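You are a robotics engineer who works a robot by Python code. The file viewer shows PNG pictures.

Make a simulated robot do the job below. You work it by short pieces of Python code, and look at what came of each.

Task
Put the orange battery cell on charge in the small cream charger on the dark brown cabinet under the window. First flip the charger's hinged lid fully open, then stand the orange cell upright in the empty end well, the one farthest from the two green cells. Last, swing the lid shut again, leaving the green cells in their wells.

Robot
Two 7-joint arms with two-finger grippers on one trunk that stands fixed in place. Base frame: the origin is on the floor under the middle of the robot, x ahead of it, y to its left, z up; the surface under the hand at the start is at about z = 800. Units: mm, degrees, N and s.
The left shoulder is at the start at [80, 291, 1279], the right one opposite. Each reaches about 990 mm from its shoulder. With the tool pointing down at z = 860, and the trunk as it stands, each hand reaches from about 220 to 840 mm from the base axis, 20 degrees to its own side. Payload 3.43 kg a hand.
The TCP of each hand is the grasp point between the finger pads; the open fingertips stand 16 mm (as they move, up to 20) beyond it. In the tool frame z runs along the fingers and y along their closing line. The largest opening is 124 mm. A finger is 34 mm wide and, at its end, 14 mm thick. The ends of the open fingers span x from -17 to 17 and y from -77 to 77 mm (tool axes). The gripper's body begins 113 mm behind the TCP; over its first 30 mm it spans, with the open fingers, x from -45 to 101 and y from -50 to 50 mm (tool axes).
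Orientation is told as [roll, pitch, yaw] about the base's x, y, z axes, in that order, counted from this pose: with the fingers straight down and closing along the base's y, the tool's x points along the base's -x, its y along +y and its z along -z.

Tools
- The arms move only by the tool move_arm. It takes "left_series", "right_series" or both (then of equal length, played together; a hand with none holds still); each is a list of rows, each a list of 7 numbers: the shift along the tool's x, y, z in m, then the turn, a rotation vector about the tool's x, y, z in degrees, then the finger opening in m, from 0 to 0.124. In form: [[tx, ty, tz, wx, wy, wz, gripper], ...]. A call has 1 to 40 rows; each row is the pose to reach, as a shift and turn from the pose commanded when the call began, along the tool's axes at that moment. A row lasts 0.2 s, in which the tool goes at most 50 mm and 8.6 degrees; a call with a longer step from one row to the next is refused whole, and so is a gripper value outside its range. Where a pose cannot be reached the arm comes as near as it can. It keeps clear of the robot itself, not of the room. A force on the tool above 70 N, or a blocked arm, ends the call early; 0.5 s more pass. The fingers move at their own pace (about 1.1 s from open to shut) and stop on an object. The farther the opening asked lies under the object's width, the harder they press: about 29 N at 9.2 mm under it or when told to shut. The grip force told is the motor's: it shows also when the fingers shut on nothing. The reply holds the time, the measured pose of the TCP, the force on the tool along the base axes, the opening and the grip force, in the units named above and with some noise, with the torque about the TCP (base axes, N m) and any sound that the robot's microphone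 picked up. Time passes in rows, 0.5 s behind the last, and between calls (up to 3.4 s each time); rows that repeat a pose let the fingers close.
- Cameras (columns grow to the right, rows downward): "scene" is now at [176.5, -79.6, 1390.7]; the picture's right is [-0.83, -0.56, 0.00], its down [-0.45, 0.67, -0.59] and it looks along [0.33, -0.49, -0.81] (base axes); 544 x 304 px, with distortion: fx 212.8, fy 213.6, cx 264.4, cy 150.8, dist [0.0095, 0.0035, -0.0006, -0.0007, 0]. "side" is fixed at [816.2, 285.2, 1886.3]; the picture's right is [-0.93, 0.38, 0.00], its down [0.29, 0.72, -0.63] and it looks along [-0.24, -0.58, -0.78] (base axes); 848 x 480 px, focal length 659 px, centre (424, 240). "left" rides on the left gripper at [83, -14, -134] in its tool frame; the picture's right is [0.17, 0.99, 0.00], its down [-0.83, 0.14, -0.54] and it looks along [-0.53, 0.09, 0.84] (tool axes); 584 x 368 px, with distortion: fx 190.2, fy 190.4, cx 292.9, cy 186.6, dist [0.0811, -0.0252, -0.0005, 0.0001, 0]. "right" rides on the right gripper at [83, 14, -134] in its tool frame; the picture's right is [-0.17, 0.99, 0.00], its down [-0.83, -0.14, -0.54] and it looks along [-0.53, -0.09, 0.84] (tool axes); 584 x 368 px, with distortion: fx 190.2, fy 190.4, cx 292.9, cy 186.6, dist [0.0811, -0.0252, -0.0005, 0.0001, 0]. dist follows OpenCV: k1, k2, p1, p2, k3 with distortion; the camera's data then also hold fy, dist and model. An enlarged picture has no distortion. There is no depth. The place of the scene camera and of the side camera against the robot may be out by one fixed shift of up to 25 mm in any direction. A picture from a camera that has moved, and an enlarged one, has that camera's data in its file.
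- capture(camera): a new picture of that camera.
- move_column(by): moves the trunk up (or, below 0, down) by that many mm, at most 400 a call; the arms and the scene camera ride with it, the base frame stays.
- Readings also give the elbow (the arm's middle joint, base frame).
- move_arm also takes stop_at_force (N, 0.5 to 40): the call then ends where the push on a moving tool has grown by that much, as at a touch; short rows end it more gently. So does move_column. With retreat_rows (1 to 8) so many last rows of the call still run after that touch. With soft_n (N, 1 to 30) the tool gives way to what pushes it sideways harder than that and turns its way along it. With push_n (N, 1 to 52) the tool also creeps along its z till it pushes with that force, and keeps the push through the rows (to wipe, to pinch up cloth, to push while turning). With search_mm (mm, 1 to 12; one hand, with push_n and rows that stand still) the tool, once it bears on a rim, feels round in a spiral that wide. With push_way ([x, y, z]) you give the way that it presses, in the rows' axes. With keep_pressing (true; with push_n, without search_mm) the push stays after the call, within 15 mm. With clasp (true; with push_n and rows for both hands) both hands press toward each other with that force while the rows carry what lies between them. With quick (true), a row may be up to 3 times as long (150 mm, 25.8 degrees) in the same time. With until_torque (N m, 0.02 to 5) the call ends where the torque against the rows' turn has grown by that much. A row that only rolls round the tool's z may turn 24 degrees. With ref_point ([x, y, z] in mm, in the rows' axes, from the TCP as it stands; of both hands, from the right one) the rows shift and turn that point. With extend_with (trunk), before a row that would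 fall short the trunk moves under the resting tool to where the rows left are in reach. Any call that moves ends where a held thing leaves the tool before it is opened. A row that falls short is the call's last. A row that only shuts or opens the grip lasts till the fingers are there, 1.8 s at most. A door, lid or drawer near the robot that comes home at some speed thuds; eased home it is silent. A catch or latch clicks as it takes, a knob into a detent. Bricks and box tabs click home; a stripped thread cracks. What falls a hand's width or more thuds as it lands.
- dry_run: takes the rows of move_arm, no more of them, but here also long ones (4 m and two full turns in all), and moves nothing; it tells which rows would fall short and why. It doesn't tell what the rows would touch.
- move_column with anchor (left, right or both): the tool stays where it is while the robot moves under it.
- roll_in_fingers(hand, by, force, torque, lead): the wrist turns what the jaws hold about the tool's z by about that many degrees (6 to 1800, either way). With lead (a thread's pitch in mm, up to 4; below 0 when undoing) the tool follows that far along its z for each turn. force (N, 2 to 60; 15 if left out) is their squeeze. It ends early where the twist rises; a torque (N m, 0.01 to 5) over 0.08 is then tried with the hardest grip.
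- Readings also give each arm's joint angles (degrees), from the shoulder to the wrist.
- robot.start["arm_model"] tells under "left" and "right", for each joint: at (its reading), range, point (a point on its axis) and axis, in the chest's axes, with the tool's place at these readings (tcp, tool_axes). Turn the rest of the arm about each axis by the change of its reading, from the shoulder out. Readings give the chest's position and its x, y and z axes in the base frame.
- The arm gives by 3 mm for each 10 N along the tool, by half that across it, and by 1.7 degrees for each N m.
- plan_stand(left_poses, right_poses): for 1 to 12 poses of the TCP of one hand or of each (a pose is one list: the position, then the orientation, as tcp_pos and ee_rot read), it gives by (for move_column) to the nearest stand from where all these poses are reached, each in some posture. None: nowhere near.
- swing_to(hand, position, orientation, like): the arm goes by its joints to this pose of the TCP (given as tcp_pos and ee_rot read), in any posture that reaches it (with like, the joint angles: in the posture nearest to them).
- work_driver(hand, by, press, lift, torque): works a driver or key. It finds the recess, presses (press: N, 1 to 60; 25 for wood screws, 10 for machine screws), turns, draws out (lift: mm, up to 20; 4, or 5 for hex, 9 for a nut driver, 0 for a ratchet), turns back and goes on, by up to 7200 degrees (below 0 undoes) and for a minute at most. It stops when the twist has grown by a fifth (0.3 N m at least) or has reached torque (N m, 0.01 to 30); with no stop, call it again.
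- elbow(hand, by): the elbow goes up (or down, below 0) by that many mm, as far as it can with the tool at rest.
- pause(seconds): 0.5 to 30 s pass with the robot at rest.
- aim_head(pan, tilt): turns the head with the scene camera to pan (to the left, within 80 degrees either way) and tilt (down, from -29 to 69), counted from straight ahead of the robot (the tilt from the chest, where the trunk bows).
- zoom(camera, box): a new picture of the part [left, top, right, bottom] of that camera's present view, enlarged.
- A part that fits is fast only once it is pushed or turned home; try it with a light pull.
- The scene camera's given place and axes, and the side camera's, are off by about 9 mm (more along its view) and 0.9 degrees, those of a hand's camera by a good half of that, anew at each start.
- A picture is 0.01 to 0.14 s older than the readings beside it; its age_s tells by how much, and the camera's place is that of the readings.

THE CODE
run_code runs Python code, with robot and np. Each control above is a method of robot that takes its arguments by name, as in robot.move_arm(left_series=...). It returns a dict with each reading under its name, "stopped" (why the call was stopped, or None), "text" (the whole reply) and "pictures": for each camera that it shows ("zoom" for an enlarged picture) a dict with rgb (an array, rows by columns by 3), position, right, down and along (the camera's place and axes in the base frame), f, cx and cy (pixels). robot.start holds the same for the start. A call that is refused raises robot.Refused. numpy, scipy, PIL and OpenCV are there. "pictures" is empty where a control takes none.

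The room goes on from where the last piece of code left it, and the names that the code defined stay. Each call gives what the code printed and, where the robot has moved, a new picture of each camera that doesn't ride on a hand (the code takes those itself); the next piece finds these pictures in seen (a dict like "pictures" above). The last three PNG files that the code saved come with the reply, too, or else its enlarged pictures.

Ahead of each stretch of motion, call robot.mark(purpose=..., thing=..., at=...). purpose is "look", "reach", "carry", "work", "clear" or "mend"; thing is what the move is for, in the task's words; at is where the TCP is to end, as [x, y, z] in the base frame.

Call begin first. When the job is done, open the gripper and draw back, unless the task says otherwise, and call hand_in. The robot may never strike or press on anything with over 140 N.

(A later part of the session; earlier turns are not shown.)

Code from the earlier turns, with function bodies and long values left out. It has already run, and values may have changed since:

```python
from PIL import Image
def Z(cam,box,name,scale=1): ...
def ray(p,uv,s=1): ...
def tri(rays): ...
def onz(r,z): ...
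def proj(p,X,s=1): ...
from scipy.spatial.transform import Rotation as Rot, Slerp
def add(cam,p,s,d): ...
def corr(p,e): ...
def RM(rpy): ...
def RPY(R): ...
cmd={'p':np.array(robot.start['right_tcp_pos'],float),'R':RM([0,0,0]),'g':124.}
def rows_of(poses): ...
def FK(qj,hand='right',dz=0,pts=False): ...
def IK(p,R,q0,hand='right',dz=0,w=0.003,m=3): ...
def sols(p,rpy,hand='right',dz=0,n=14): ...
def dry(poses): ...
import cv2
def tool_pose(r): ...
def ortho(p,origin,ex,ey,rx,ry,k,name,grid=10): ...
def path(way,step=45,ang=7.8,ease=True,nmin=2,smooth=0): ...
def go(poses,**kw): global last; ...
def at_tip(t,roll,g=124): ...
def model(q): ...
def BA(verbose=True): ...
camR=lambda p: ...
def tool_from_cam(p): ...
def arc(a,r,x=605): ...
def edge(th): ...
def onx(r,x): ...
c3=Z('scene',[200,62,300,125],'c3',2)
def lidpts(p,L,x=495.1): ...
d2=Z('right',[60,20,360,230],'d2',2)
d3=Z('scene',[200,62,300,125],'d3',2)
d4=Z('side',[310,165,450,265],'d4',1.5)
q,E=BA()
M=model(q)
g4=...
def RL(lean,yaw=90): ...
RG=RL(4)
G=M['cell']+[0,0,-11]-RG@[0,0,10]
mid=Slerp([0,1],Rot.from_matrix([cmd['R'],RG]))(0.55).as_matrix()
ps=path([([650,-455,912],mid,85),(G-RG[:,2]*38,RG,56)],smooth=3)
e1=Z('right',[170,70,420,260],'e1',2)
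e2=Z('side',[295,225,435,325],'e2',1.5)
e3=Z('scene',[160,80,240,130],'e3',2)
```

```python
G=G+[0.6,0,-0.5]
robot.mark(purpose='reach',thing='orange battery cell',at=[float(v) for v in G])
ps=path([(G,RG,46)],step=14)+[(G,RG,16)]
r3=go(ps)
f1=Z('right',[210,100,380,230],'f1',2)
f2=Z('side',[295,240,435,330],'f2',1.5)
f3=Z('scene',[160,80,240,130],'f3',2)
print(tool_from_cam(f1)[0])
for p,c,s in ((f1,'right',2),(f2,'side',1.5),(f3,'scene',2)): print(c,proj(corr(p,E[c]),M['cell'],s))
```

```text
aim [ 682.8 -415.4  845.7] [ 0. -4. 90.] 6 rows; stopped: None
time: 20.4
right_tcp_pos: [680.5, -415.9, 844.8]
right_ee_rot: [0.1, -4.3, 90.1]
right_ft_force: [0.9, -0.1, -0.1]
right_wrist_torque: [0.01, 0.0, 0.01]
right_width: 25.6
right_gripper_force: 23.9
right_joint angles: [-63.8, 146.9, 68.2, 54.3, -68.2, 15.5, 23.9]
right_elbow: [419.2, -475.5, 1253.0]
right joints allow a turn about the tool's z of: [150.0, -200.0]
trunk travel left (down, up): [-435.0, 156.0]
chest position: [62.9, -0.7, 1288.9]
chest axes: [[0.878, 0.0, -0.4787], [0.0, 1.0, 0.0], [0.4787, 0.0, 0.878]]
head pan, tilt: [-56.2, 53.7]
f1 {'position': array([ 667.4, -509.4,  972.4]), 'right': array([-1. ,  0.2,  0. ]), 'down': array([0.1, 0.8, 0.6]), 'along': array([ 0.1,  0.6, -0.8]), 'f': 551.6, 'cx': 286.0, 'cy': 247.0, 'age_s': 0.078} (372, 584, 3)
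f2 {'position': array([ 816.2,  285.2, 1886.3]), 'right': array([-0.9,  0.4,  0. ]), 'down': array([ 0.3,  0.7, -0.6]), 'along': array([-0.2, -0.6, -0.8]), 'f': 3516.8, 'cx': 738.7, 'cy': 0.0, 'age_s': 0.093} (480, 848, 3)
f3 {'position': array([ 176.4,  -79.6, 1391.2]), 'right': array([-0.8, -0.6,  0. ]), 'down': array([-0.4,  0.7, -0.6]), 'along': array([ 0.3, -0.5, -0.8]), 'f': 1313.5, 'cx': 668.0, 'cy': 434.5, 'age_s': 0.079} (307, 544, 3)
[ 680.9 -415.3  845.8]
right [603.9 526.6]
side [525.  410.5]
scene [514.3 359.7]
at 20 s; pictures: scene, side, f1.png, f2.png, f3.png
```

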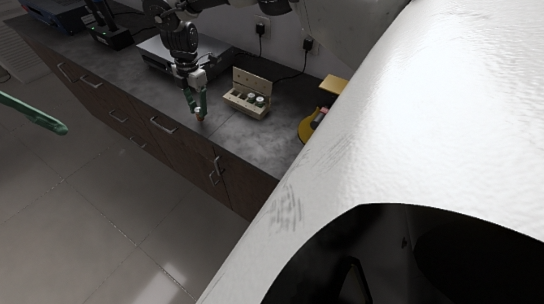

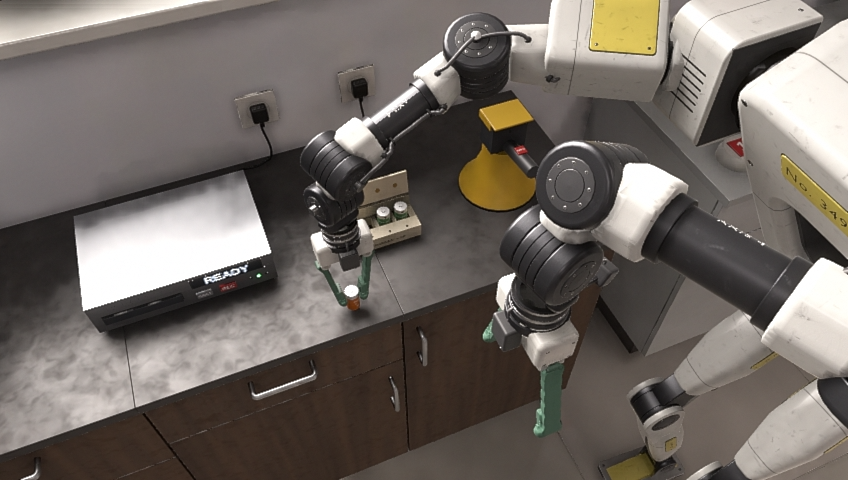

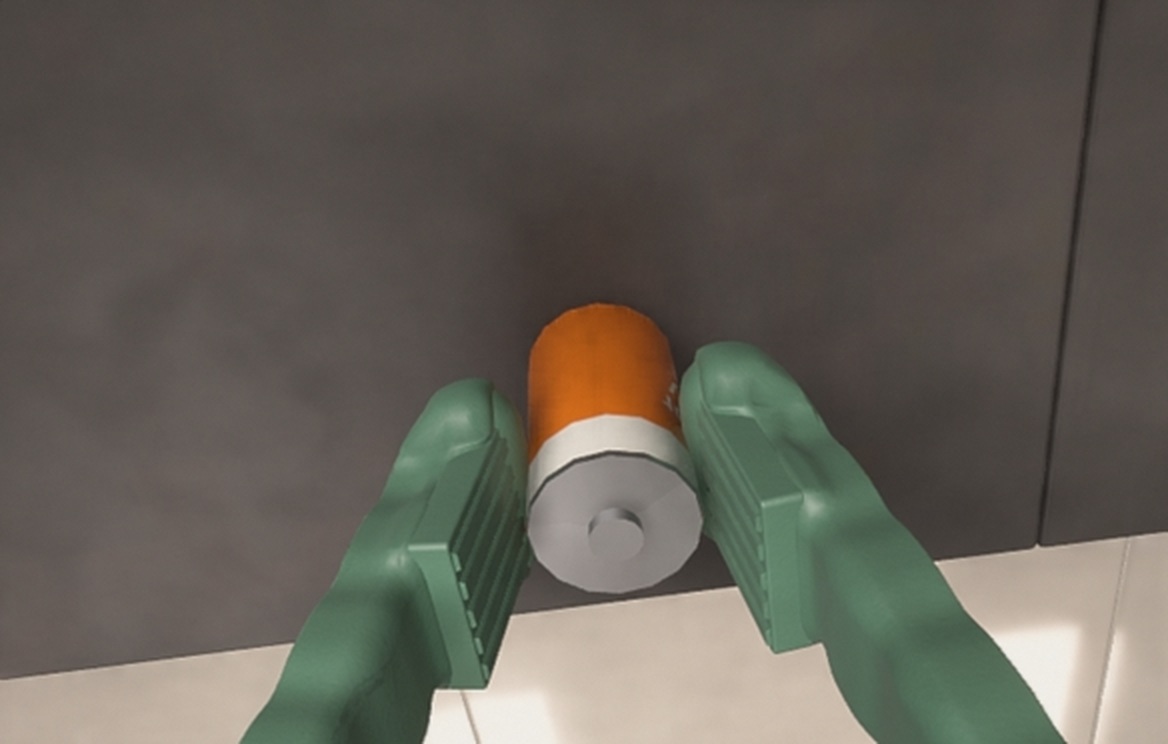

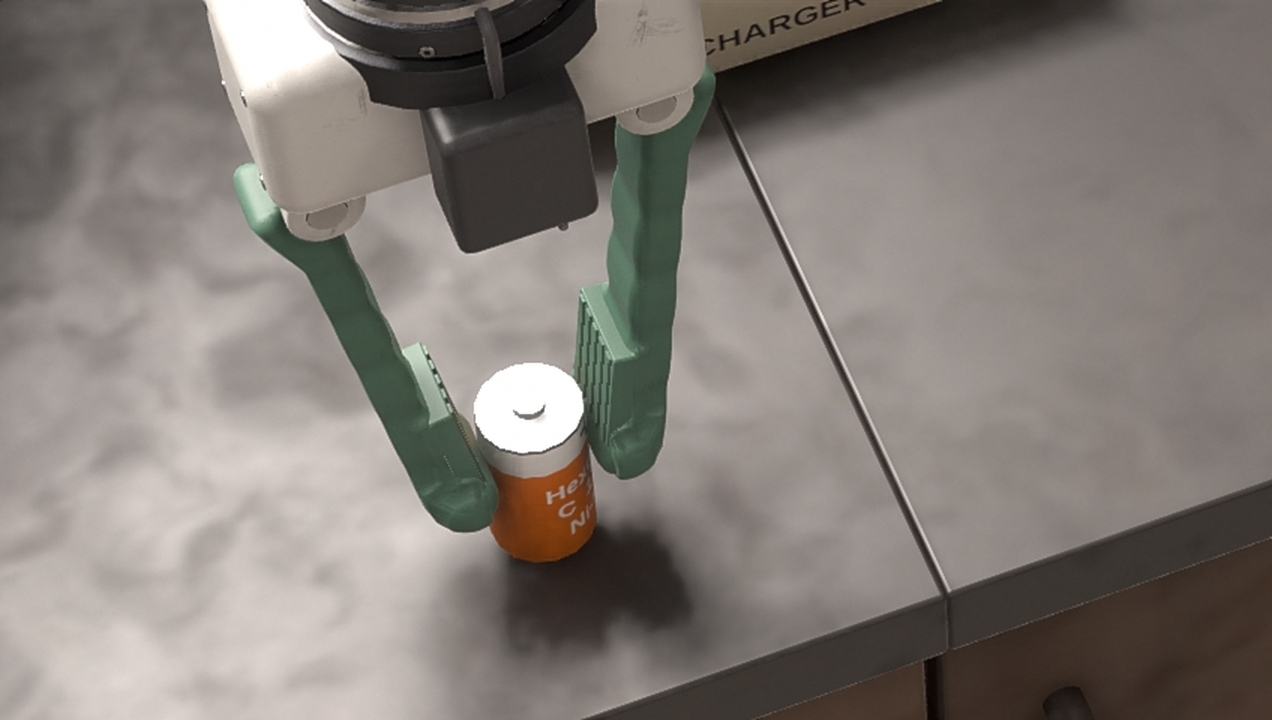

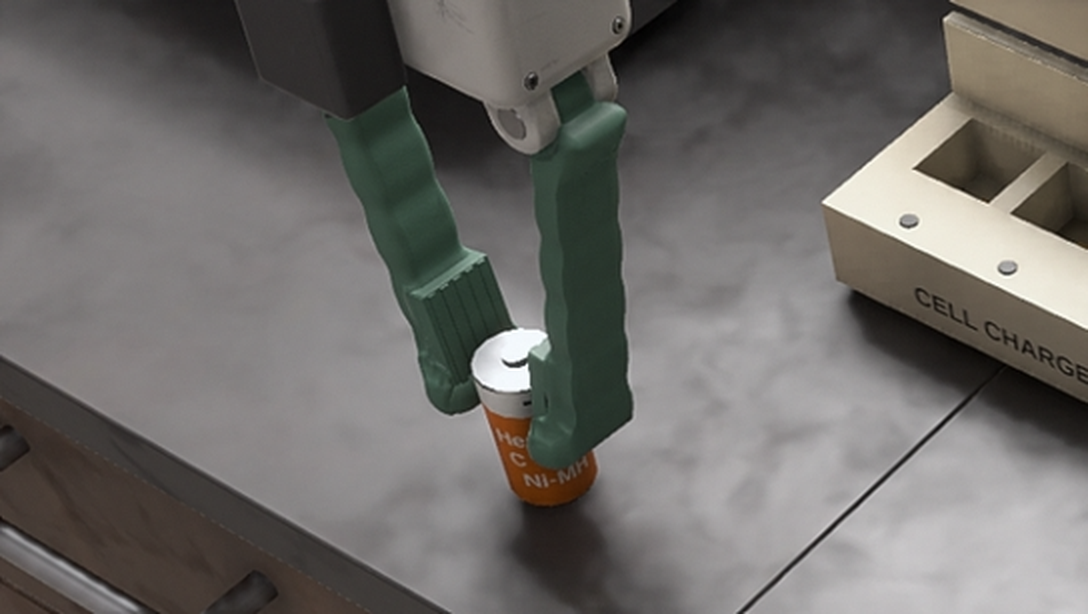

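```python
H=np.array([637.9,-569.4,888.])
ps=path([(G+[0,-2,30],RG,16),([672,-452,903],RG,16),([642,-556,905],RG,16),(H,RG,16)],step=26,smooth=1)
print(dry(ps))
robot.mark(purpose='carry',thing='orange battery cell',at=[637.9,-569.4,858.5])
r4=go(ps)
g1=Z('right',[200,80,390,230],'g1',2)
g2=Z('side',[280,165,422,265],'g2',1.5)
g3=Z('scene',[195,60,275,112],'g3',2)
print(tool_from_cam(g1)[0])
```

```text
every row is in reach
aim [ 637.9 -569.4  888. ] [ 0. -4. 90.] 10 rows; stopped: None
time: 22.9
right_tcp_pos: [637.2, -568.7, 886.9]
right_ee_rot: [-0.2, -3.9, 90.1]
right_ft_force: [-0.4, 0.8, 0.0]
right_wrist_torque: [-0.01, -0.01, -0.02]
right_width: 25.6
right_gripper_force: 24.0
right_joint angles: [-53.5, 134.4, 52.7, 56.6, -64.6, 25.3, 14.2]
right_elbow: [367.2, -550.7, 1299.6]
right joints allow a turn about the tool's z of: [170.0, -220.0]
trunk travel left (down, up): [-435.0, 156.0]
chest position: [63.0, -0.8, 1288.3]
chest axes: [[0.8777, 0.0, -0.4792], [0.0, 1.0, 0.0001], [0.4792, -0.0001, 0.8777]]
head pan, tilt: [-56.2, 53.7]
g1 {'position': array([ 621.5, -662.2, 1014.3]), 'right': array([-1. ,  0.2,  0. ]), 'down': array([0.1, 0.8, 0.6]), 'along': array([ 0.1,  0.6, -0.8]), 'f': 480.8, 'cx': 286.9, 'cy': 263.0, 'age_s': 0.098} (372, 584, 3)
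g2 {'position': array([ 816.2,  285.2, 1886.3]), 'right': array([-0.9,  0.4,  0. ]), 'down': array([ 0.3,  0.7, -0.6]), 'along': array([-0.2, -0.6, -0.8]), 'f': 3165.1, 'cx': 774.4, 'cy': 360.0, 'age_s': 0.08} (480, 848, 3)
g3 {'position': array([ 176.5,  -79.8, 1390.7]), 'right': array([-0.8, -0.6, -0. ]), 'down': array([-0.4,  0.7, -0.6]), 'along': array([ 0.3, -0.5, -0.8]), 'f': 1266.2, 'cx': 446.5, 'cy': 536.8, 'age_s': 0.099} (307, 544, 3)
[ 635.2 -568.6  887.3]
at 23 s; pictures: scene, side, g1.png, g2.png, g3.png
```

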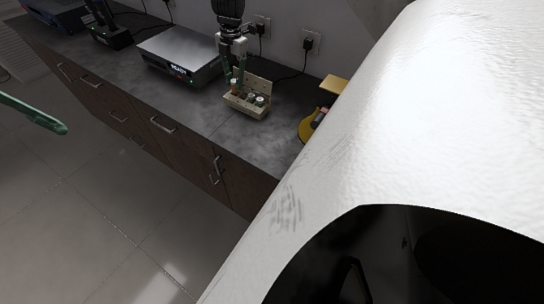

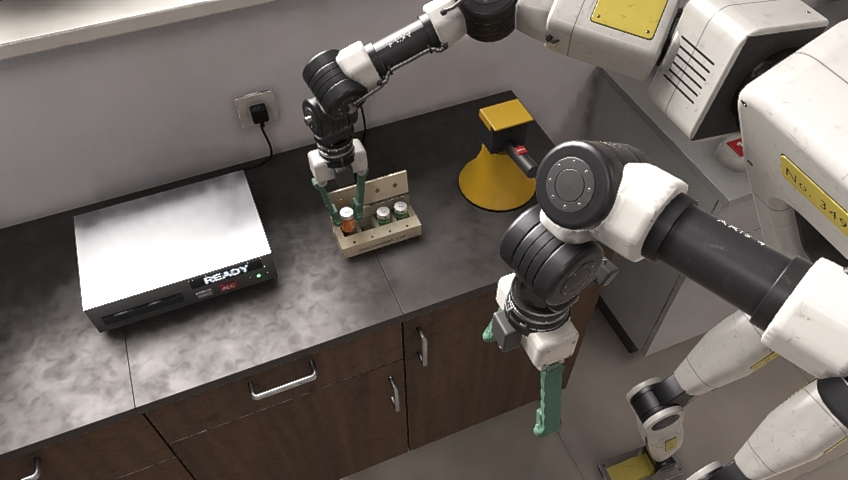

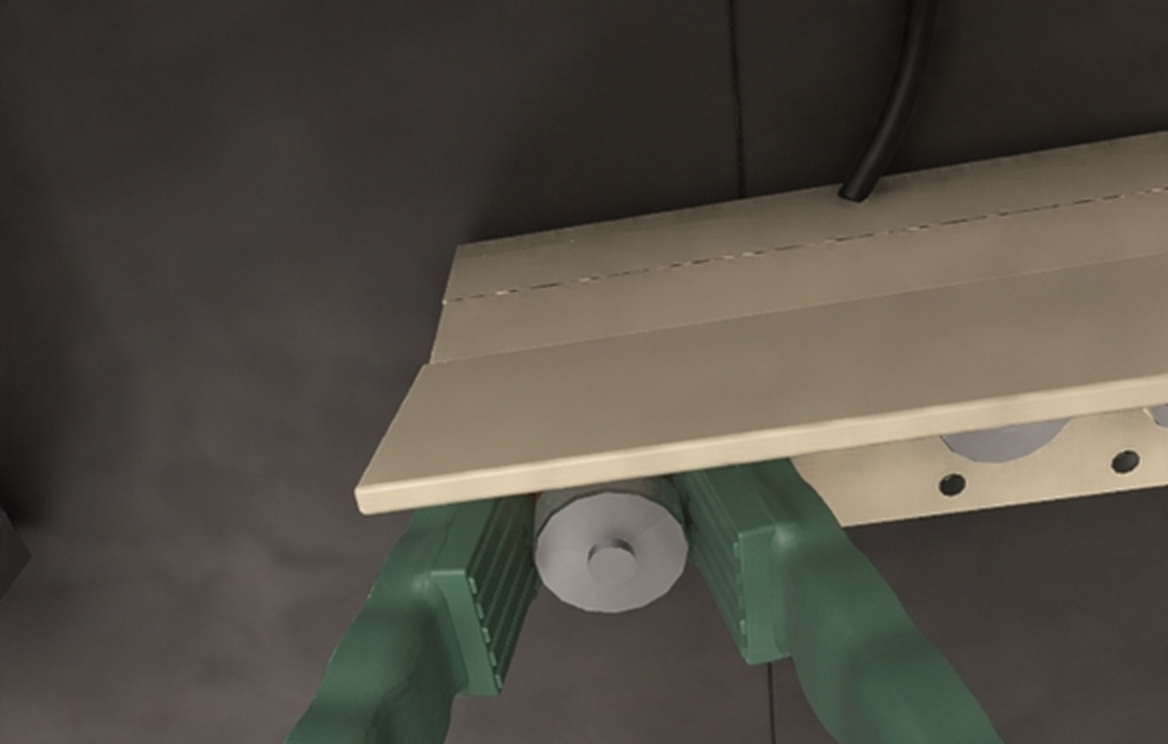

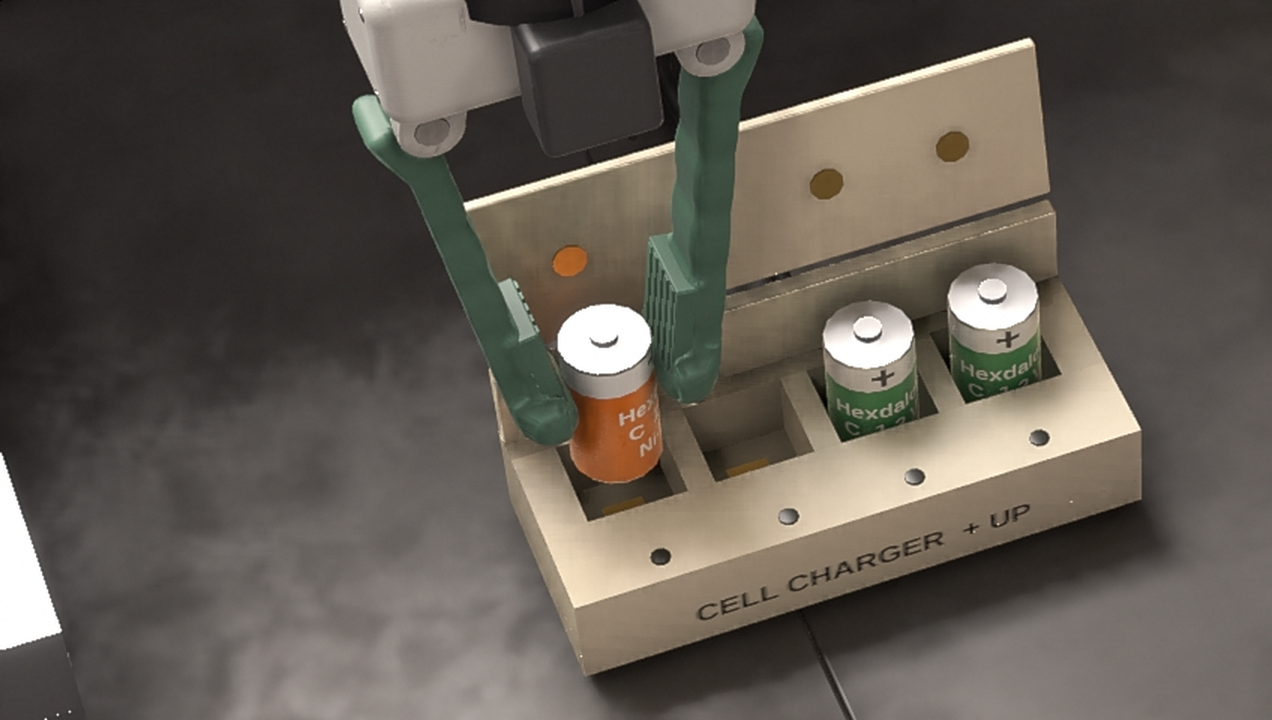

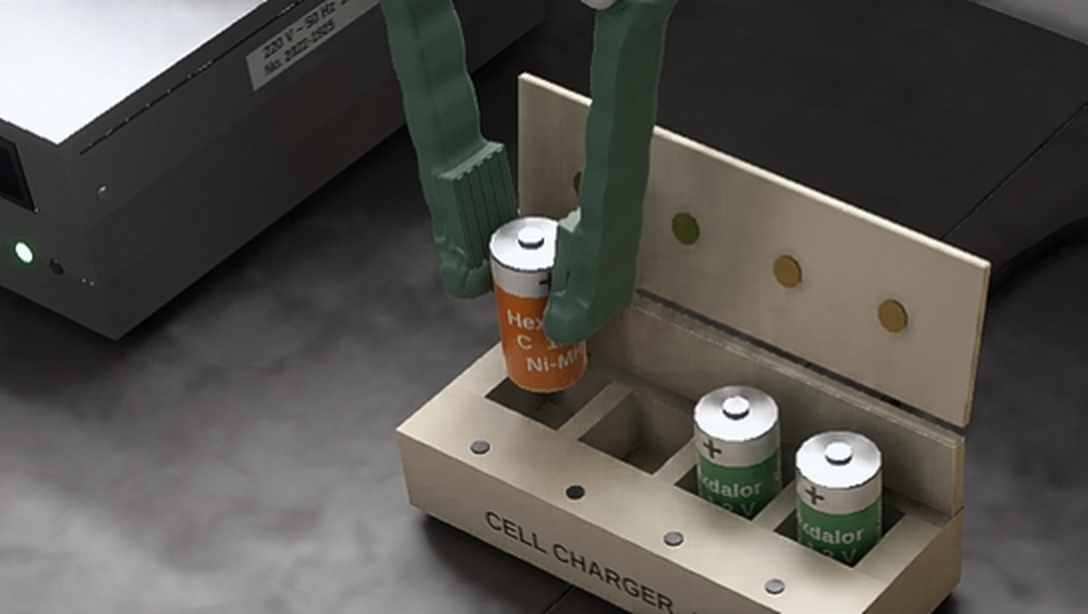

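```python
cs,cc,cr=corr(g2,E['side']),corr(g3,E['scene']),corr(g1,E['right'])
print('top',tri([ray(cs,(604.5,339),1.5),ray(cc,(531.5,243),2),ray(cr,(612,551),2)]),tri([ray(cs,(604.5,339),1.5),ray(cc,(531.5,243),2)]))
print('g3',tri([ray(cs,(868,335),1.5),ray(cc,(736,412),2)]),'g4',tri([ray(cs,(992.5,297),1.5),ray(cc,(838,458),2)]))
print('L1',tri([ray(cs,(660,556),1.5),ray(cc,(480,447),2)]),M['L1'])
def overlay(p,c,s,circles,name,box,k=3):
    im=cv2.resize(p['rgb'],None,fx=s*k,fy=s*k,interpolation=cv2.INTER_CUBIC)
    for C,rad,col in circles:
        pts=np.array([proj(c,np.array(C)+rad*np.array([np.cos(a),np.sin(a),0]),s*k) for a in np.linspace(0,2*np.pi,60)])
        cv2.polylines(im,[np.round(pts).astype(np.int32)],True,col,1)
    pts=np.array([proj(c,M['W1'+n],s*k) for n in 'abcd']);cv2.polylines(im,[np.round(pts).astype(np.int32)],True,(255,0,255),1)
    Image.fromarray(im).crop([b*k for b in box]).save(name+'.png')
W=M['W1']
C=[([W[0],W[1],889.3],12.8,(0,0,255)),([W[0],W[1],841.8],12.8,(0,255,255))]
overlay(g2,cs,1.5,C,'ov1',(500,285,740,545));overlay(g3,cc,2,C,'ov2',(430,200,660,450))
```

```text
top (array([ 635.9, -569.3,  890.4]), [0.6, 0.9, 1.4]) (array([ 636.6, -568.9,  890.7]), [0.0, 0.0])
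g3 (array([ 561.2, -568.7,  860.6]), [0.2, 0.2]) g4 (array([ 523.4, -568.7,  860.8]), [0.2, 0.2])
L1 (array([ 637.1, -533.8,  836. ]), [0.1, 0.1]) [ 636.8 -533.8  836. ]
at 23 s; pictures: ov1.png, ov2.png
```

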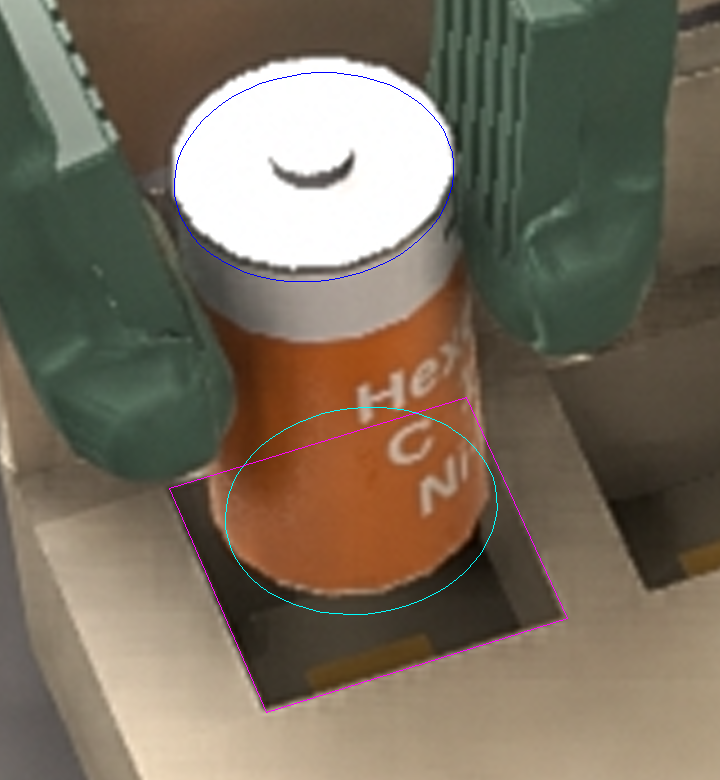

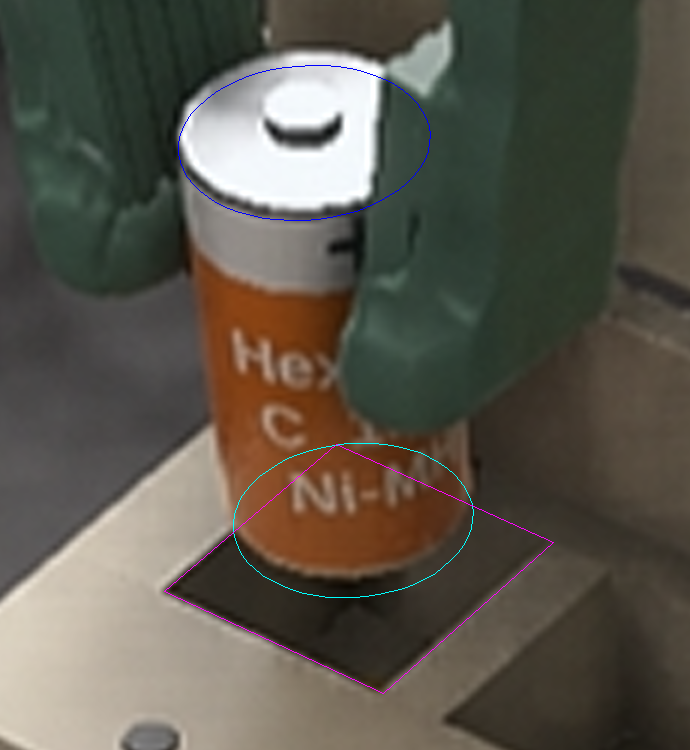

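```python
H2=H+[-0.5,0.8,0]
ps=[(H2-[0,0,d],RG,16) for d in (2,5,8,12,16,20,23.5,26,27.7,29,29.8,30.4)]
robot.mark(purpose='carry',thing='orange battery cell',at=[float(v) for v in ps[-1][0]])
r5=go(ps,stop_at_force=4)
h2=Z('side',[280,165,422,265],'h2',1.5)
h3=Z('scene',[195,60,275,112],'h3',2)
print(proj(corr(h2,E['side']),[W[0],W[1],860.7],1.5),proj(corr(h3,E['scene']),[W[0],W[1],860.7],2))
```

```text
aim [ 637.4 -568.6  857.6] [ 0. -4. 90.] 12 rows; stopped: None
time: 25.4
right_tcp_pos: [636.7, -567.9, 858.1]
right_ee_rot: [-0.2, -3.9, 90.1]
right_ft_force: [0.0, 0.1, -0.6]
right_wrist_torque: [-0.02, 0.01, -0.04]
right_width: 25.6
right_gripper_force: 24.2
right_joint angles: [-57.7, 135.1, 54.7, 54.3, -62.8, 24.3, 13.7]
right_elbow: [372.2, -544.7, 1282.2]
right joints allow a turn about the tool's z of: [170.0, -220.0]
trunk travel left (down, up): [-435.0, 156.0]
chest position: [63.1, -0.8, 1288.3]
chest axes: [[0.8776, 0.0, -0.4794], [0.0, 1.0, 0.0001], [0.4794, -0.0001, 0.8776]]
head pan, tilt: [-56.2, 53.7]
h2 {'position': array([ 816.2,  285.2, 1886.3]), 'right': array([-0.9,  0.4,  0. ]), 'down': array([ 0.3,  0.7, -0.6]), 'along': array([-0.2, -0.6, -0.8]), 'f': 3165.1, 'cx': 774.4, 'cy': 360.0, 'age_s': 0.1} (480, 848, 3)
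h3 {'position': array([ 176.7,  -79.7, 1390.6]), 'right': array([-0.8, -0.6,  0. ]), 'down': array([-0.4,  0.7, -0.6]), 'along': array([ 0.3, -0.5, -0.8]), 'f': 1266.2, 'cx': 446.5, 'cy': 536.8, 'age_s': 0.086} (307, 544, 3)
[613.8 411.1] [541.6 323.8]
at 25 s; pictures: scene, side, h2.png, h3.png
```

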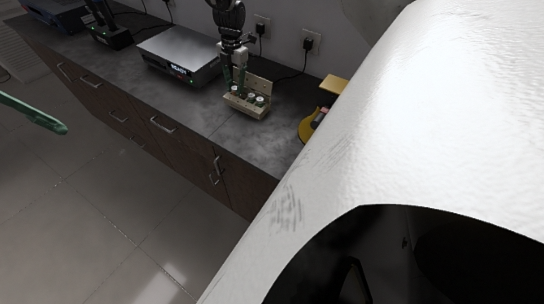

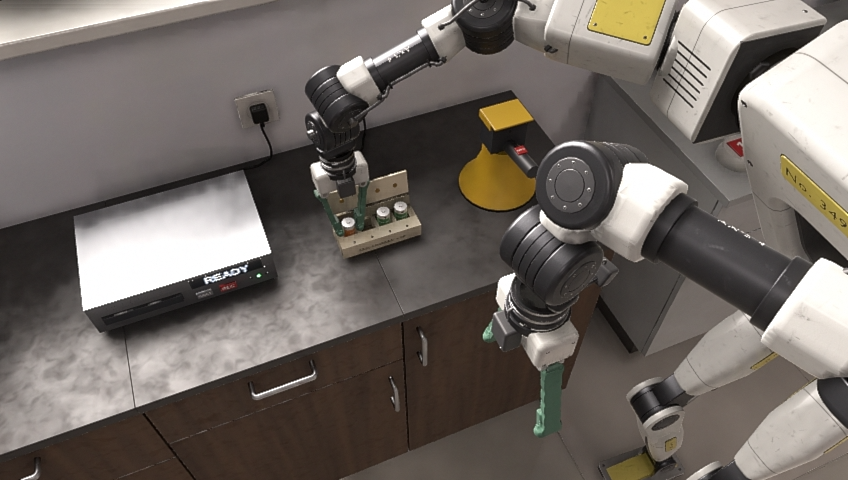

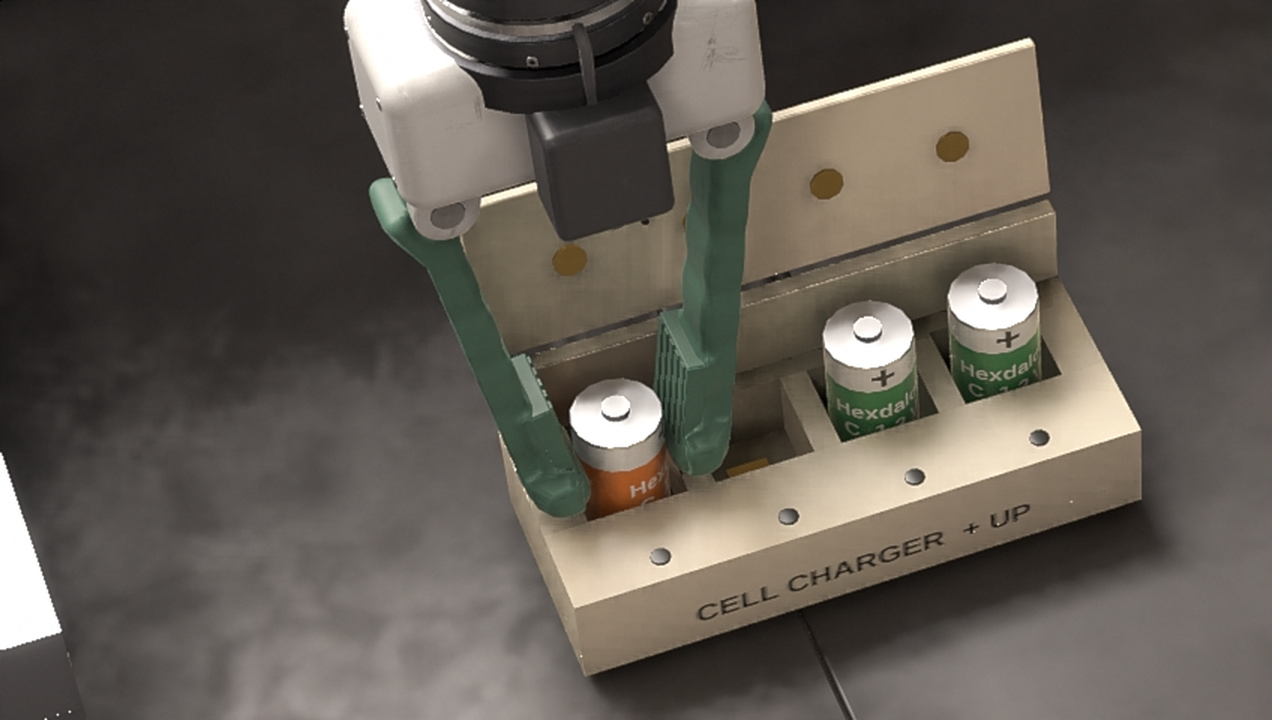

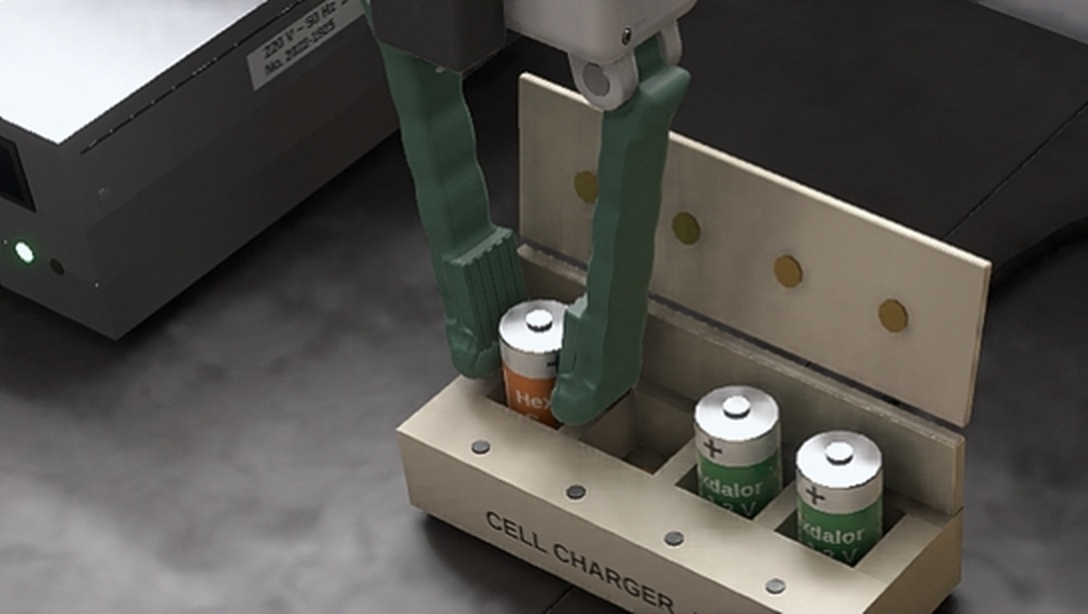

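```python
def TIPC(w,side): y=w/2+7;return np.array([0,side*y,-103+np.sqrt(116**2-(y-38)**2)])
def at_f(t,roll,w,side): R=RM([roll,0,0]);return (np.array(t,float)-R@TIPC(w,side),R,w)
p0=cmd['p'].copy()
over=at_f([600,-617,939],-4,22,-1)
robot.mark(purpose='clear',thing='orange battery cell',at=[float(p0[0]),float(p0[1]),894.])
r=go([(p0,RG,40)]+[(p0+[0,0,d],RG,40) for d in (7,20,36)])
i2=Z('side',[280,165,422,265],'i2',1.5)
if r['right_width']>36 and not r['stopped']:
    ps=path([([633,-565,930],RL(3,78),36),([620,-573,955],RL(0,48),30),([604,-594,956],RL(-3,12),24),over],step=24,smooth=1)
    print(dry(ps))
    robot.mark(purpose='reach',thing="charger's hinged lid",at=[float(v) for v in at_f([600,-617,906],-6,22,-1)[0]])
    r=go(ps)
i1=Z('right',[150,40,430,240],'i1',2)
i3=Z('scene',[195,55,295,122],'i3',2)
```

```text
aim [ 637.4 -568.6  893.6] [ 0. -4. 90.] 4 rows; stopped: None
time: 27.1
right_tcp_pos: [636.7, -568.3, 893.0]
right_ee_rot: [-0.3, -3.9, 90.1]
right_ft_force: [0.7, -0.3, 0.5]
right_wrist_torque: [0.02, 0.01, 0.01]
right_width: 40.0
right_gripper_force: 0.1
right_joint angles: [-53.2, 134.0, 53.9, 56.9, -65.8, 24.6, 13.7]
right_elbow: [364.5, -549.9, 1303.3]
right joints allow a turn about the tool's z of: [170.0, -220.0]
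trunk travel left (down, up): [-435.0, 156.0]
chest position: [62.9, -0.6, 1288.3]
chest axes: [[0.8777, 0.0, -0.4793], [0.0, 1.0, -0.0001], [0.4793, 0.0001, 0.8777]]
head pan, tilt: [-56.2, 53.7]
i2 {'position': array([ 816.2,  285.2, 1886.3]), 'right': array([-0.9,  0.4,  0. ]), 'down': array([ 0.3,  0.7, -0.6]), 'along': array([-0.2, -0.6, -0.8]), 'f': 3165.1, 'cx': 774.4, 'cy': 360.0, 'age_s': 0.07} (480, 848, 3)
every row is in reach
aim [ 600.  -598.3  949. ] [-4.  0. -0.] 14 rows; stopped: None
time: 30.3
right_tcp_pos: [599.3, -598.7, 947.8]
right_ee_rot: [-4.0, -0.2, 0.0]
right_ft_force: [0.2, -0.5, 0.9]
right_wrist_torque: [-0.01, -0.01, 0.03]
right_width: 23.6
right_gripper_force: 0.0
right_joint angles: [-41.1, 128.3, 47.8, 71.7, -70.1, 15.9, 108.7]
right_elbow: [327.1, -578.1, 1347.8]
right joints allow a turn about the tool's z of: [70.0, -300.0]
trunk travel left (down, up): [-435.0, 156.0]
chest position: [61.4, 0.3, 1290.0]
chest axes: [[0.8784, 0.0001, -0.478], [0.0, 1.0, 0.0002], [0.478, -0.0001, 0.8784]]
head pan, tilt: [-56.2, 53.7]
i1 {'position': array([ 516.9, -575.1, 1080.6]), 'right': array([ 0.2,  1. , -0.1]), 'down': array([ 0.8, -0.1,  0.6]), 'along': array([ 0.5, -0.1, -0.8]), 'f': 364.8, 'cx': 297.1, 'cy': 270.5, 'age_s': 0.093} (372, 584, 3)
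i3 {'position': array([ 176.2,  -79.8, 1391.9]), 'right': array([-0.8, -0.6, -0. ]), 'down': array([-0.4,  0.7, -0.6]), 'along': array([ 0.3, -0.5, -0.8]), 'f': 982.7, 'cx': 361.2, 'cy': 439.4, 'age_s': 0.093} (307, 544, 3)
at 30 s; pictures: scene, side, i2.png, i1.png, i3.png
```

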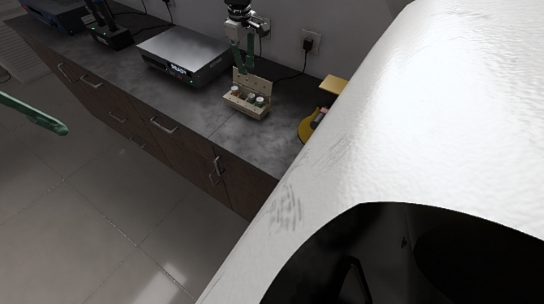

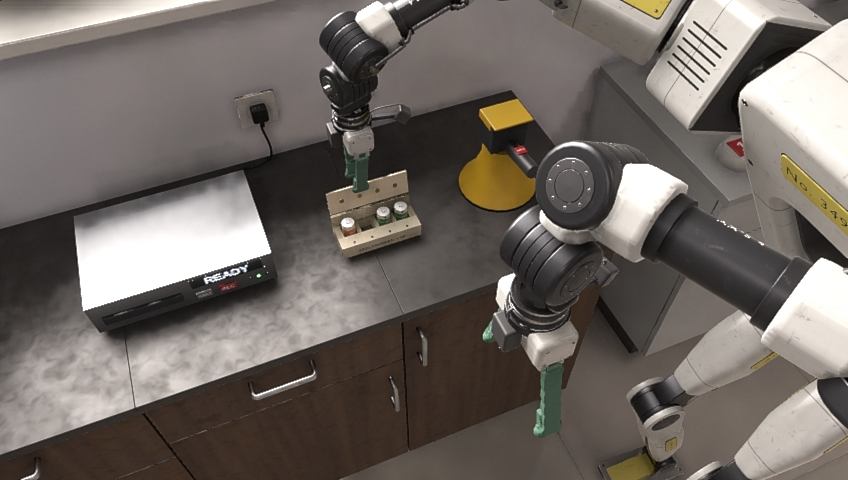

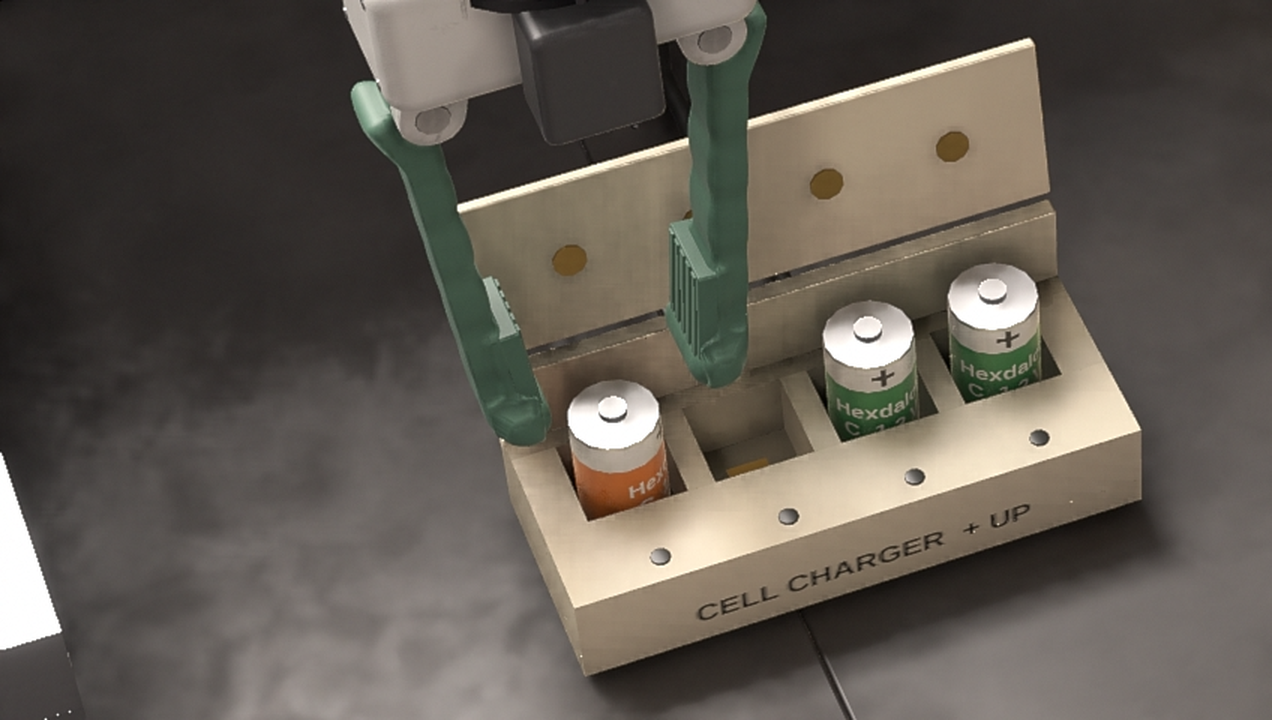

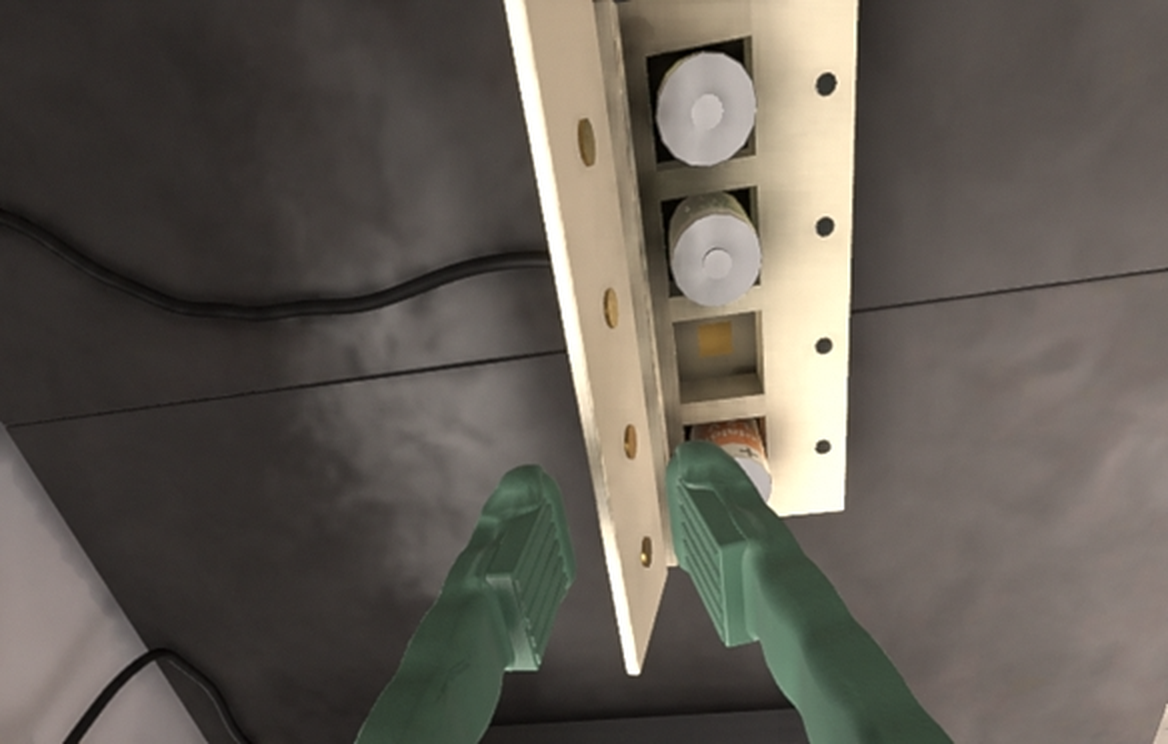

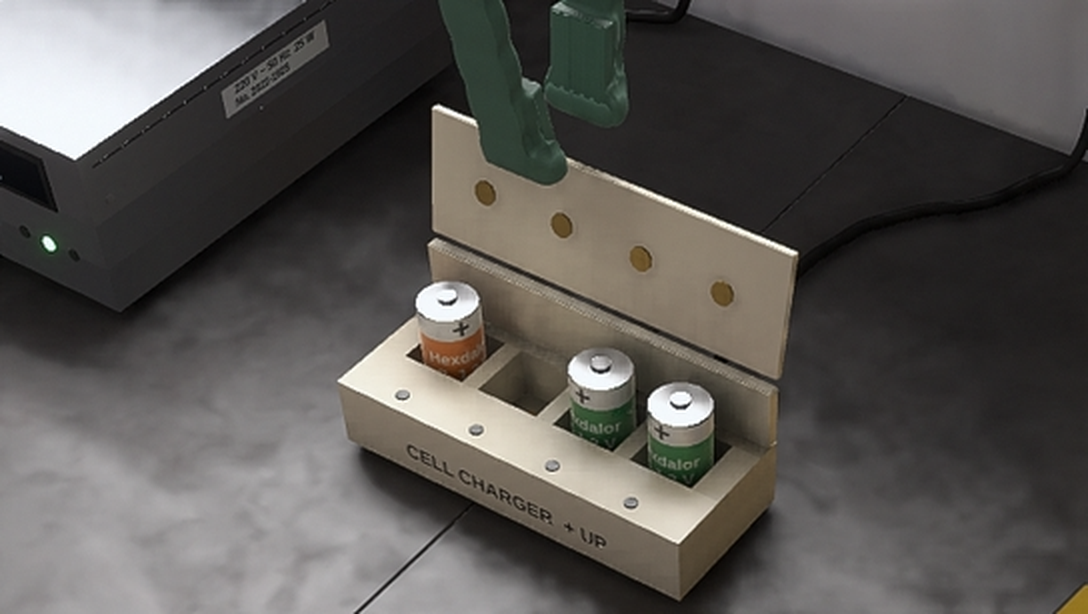

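```python
HY=-595.3;HZ=867.1;w=23.6
A=lambda a,r:arc(a,r,600)
ps1=[at_f(t,ro,22,-1) for t,ro in [([600,-618,934],-4),([600,-619,926],-4),([600,-619,917],-5),([600,-617,909],-6),(A(115,42.5),-8)]]
ps2=[at_f(A(a,42),ro,22,-1) for a,ro in [(111,-10),(106,-12),(101,-14),(96,-16),(91,-18),(87,-19.5),(85,-20)]]
print(dry(ps1+ps2+[at_f([600,-541,852],-28,38,1)]))
robot.mark(purpose='work',thing="charger's hinged lid",at=[float(v) for v in ps2[-1][0]])
r=go(ps1+ps2,stop_at_force=3)
j1=Z('right',[150,20,430,240],'j1',2)
j3=Z('scene',[195,55,295,122],'j3',2)
```

```text
every row is in reach
aim [ 600.  -570.9  913.4] [-20.   0.   0.] 12 rows; stopped: None
time: 33.5
right_tcp_pos: [599.0, -570.5, 910.6]
right_ee_rot: [-19.8, 0.0, 0.1]
right_ft_force: [0.5, 0.5, 0.7]
right_wrist_torque: [0.01, 0.03, 0.04]
right_width: 24.0
right_gripper_force: 0.5
right_joint angles: [-44.9, 135.8, 45.7, 80.6, -71.1, 0.4, 124.5]
right_elbow: [366.1, -541.7, 1341.2]
right joints allow a turn about the tool's z of: [50.0, -300.0]
trunk travel left (down, up): [-435.0, 156.0]
chest position: [61.5, 0.7, 1290.0]
chest axes: [[0.8783, 0.0, -0.4781], [0.0, 1.0, -0.0001], [0.4781, 0.0001, 0.8783]]
head pan, tilt: [-56.2, 53.7]
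j1 {'position': array([ 517.2, -512.5, 1033.3]), 'right': array([ 0.2,  0.9, -0.3]), 'down': array([0.8, 0.1, 0.6]), 'along': array([ 0.5, -0.4, -0.8]), 'f': 333.6, 'cx': 296.6, 'cy': 279.1, 'age_s': 0.094} (372, 584, 3)
j3 {'position': array([ 176.3,  -79.4, 1392. ]), 'right': array([-0.8, -0.6,  0. ]), 'down': array([-0.4,  0.7, -0.6]), 'along': array([ 0.3, -0.5, -0.8]), 'f': 982.7, 'cx': 361.2, 'cy': 439.4, 'age_s': 0.095} (307, 544, 3)
at 34 s; pictures: scene, side, j1.png, j3.png
```

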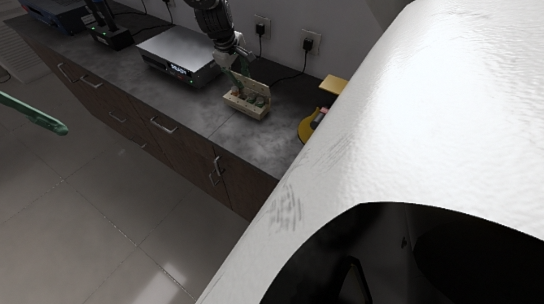

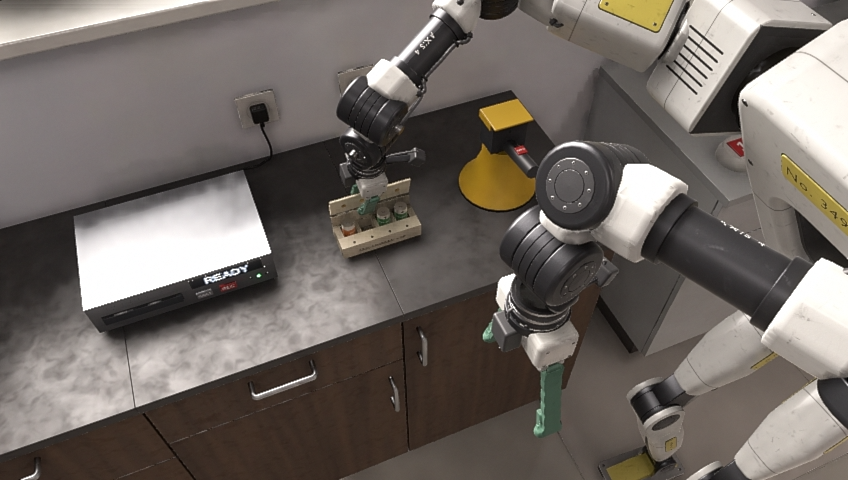

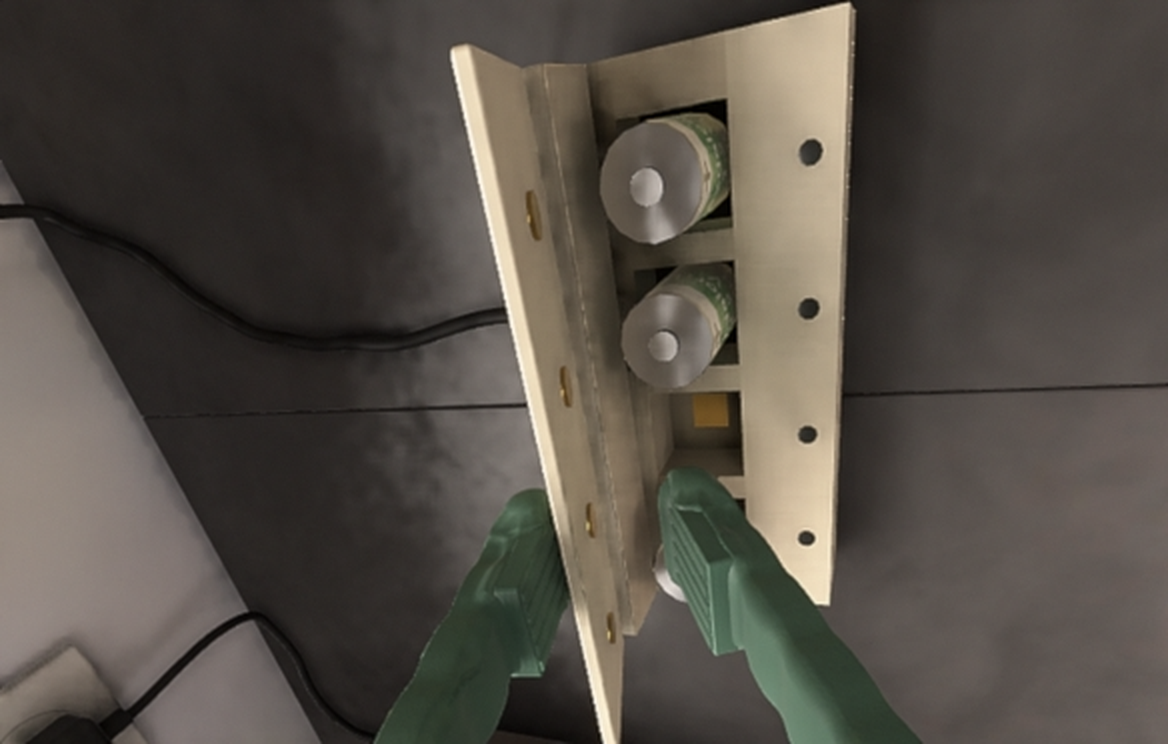

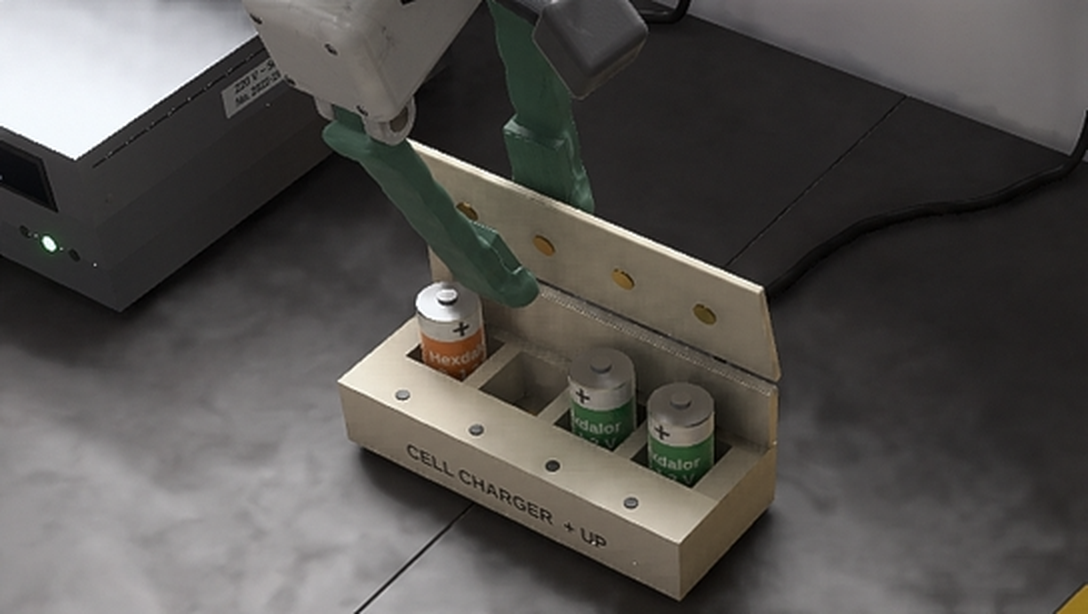

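```python
lidpts(j3,[('top',(761,290))])
k1=Z('right',[150,20,430,240],'k1',2)
k3=Z('scene',[195,55,295,122],'k3',2)
```

```text
top [ 495.1 -580.7  918.6]
k1 {'position': array([ 517.2, -512.5, 1033.3]), 'right': array([ 0.2,  0.9, -0.3]), 'down': array([0.8, 0.1, 0.6]), 'along': array([ 0.5, -0.4, -0.8]), 'f': 333.6, 'cx': 296.6, 'cy': 279.1, 'age_s': 0.094} (372, 584, 3)
k3 {'position': array([ 176.3,  -79.4, 1392. ]), 'right': array([-0.8, -0.6,  0. ]), 'down': array([-0.4,  0.7, -0.6]), 'along': array([ 0.3, -0.5, -0.8]), 'f': 982.7, 'cx': 361.2, 'cy': 439.4, 'age_s': 0.095} (307, 544, 3)
at 34 s; pictures: k1.png, k3.png
```

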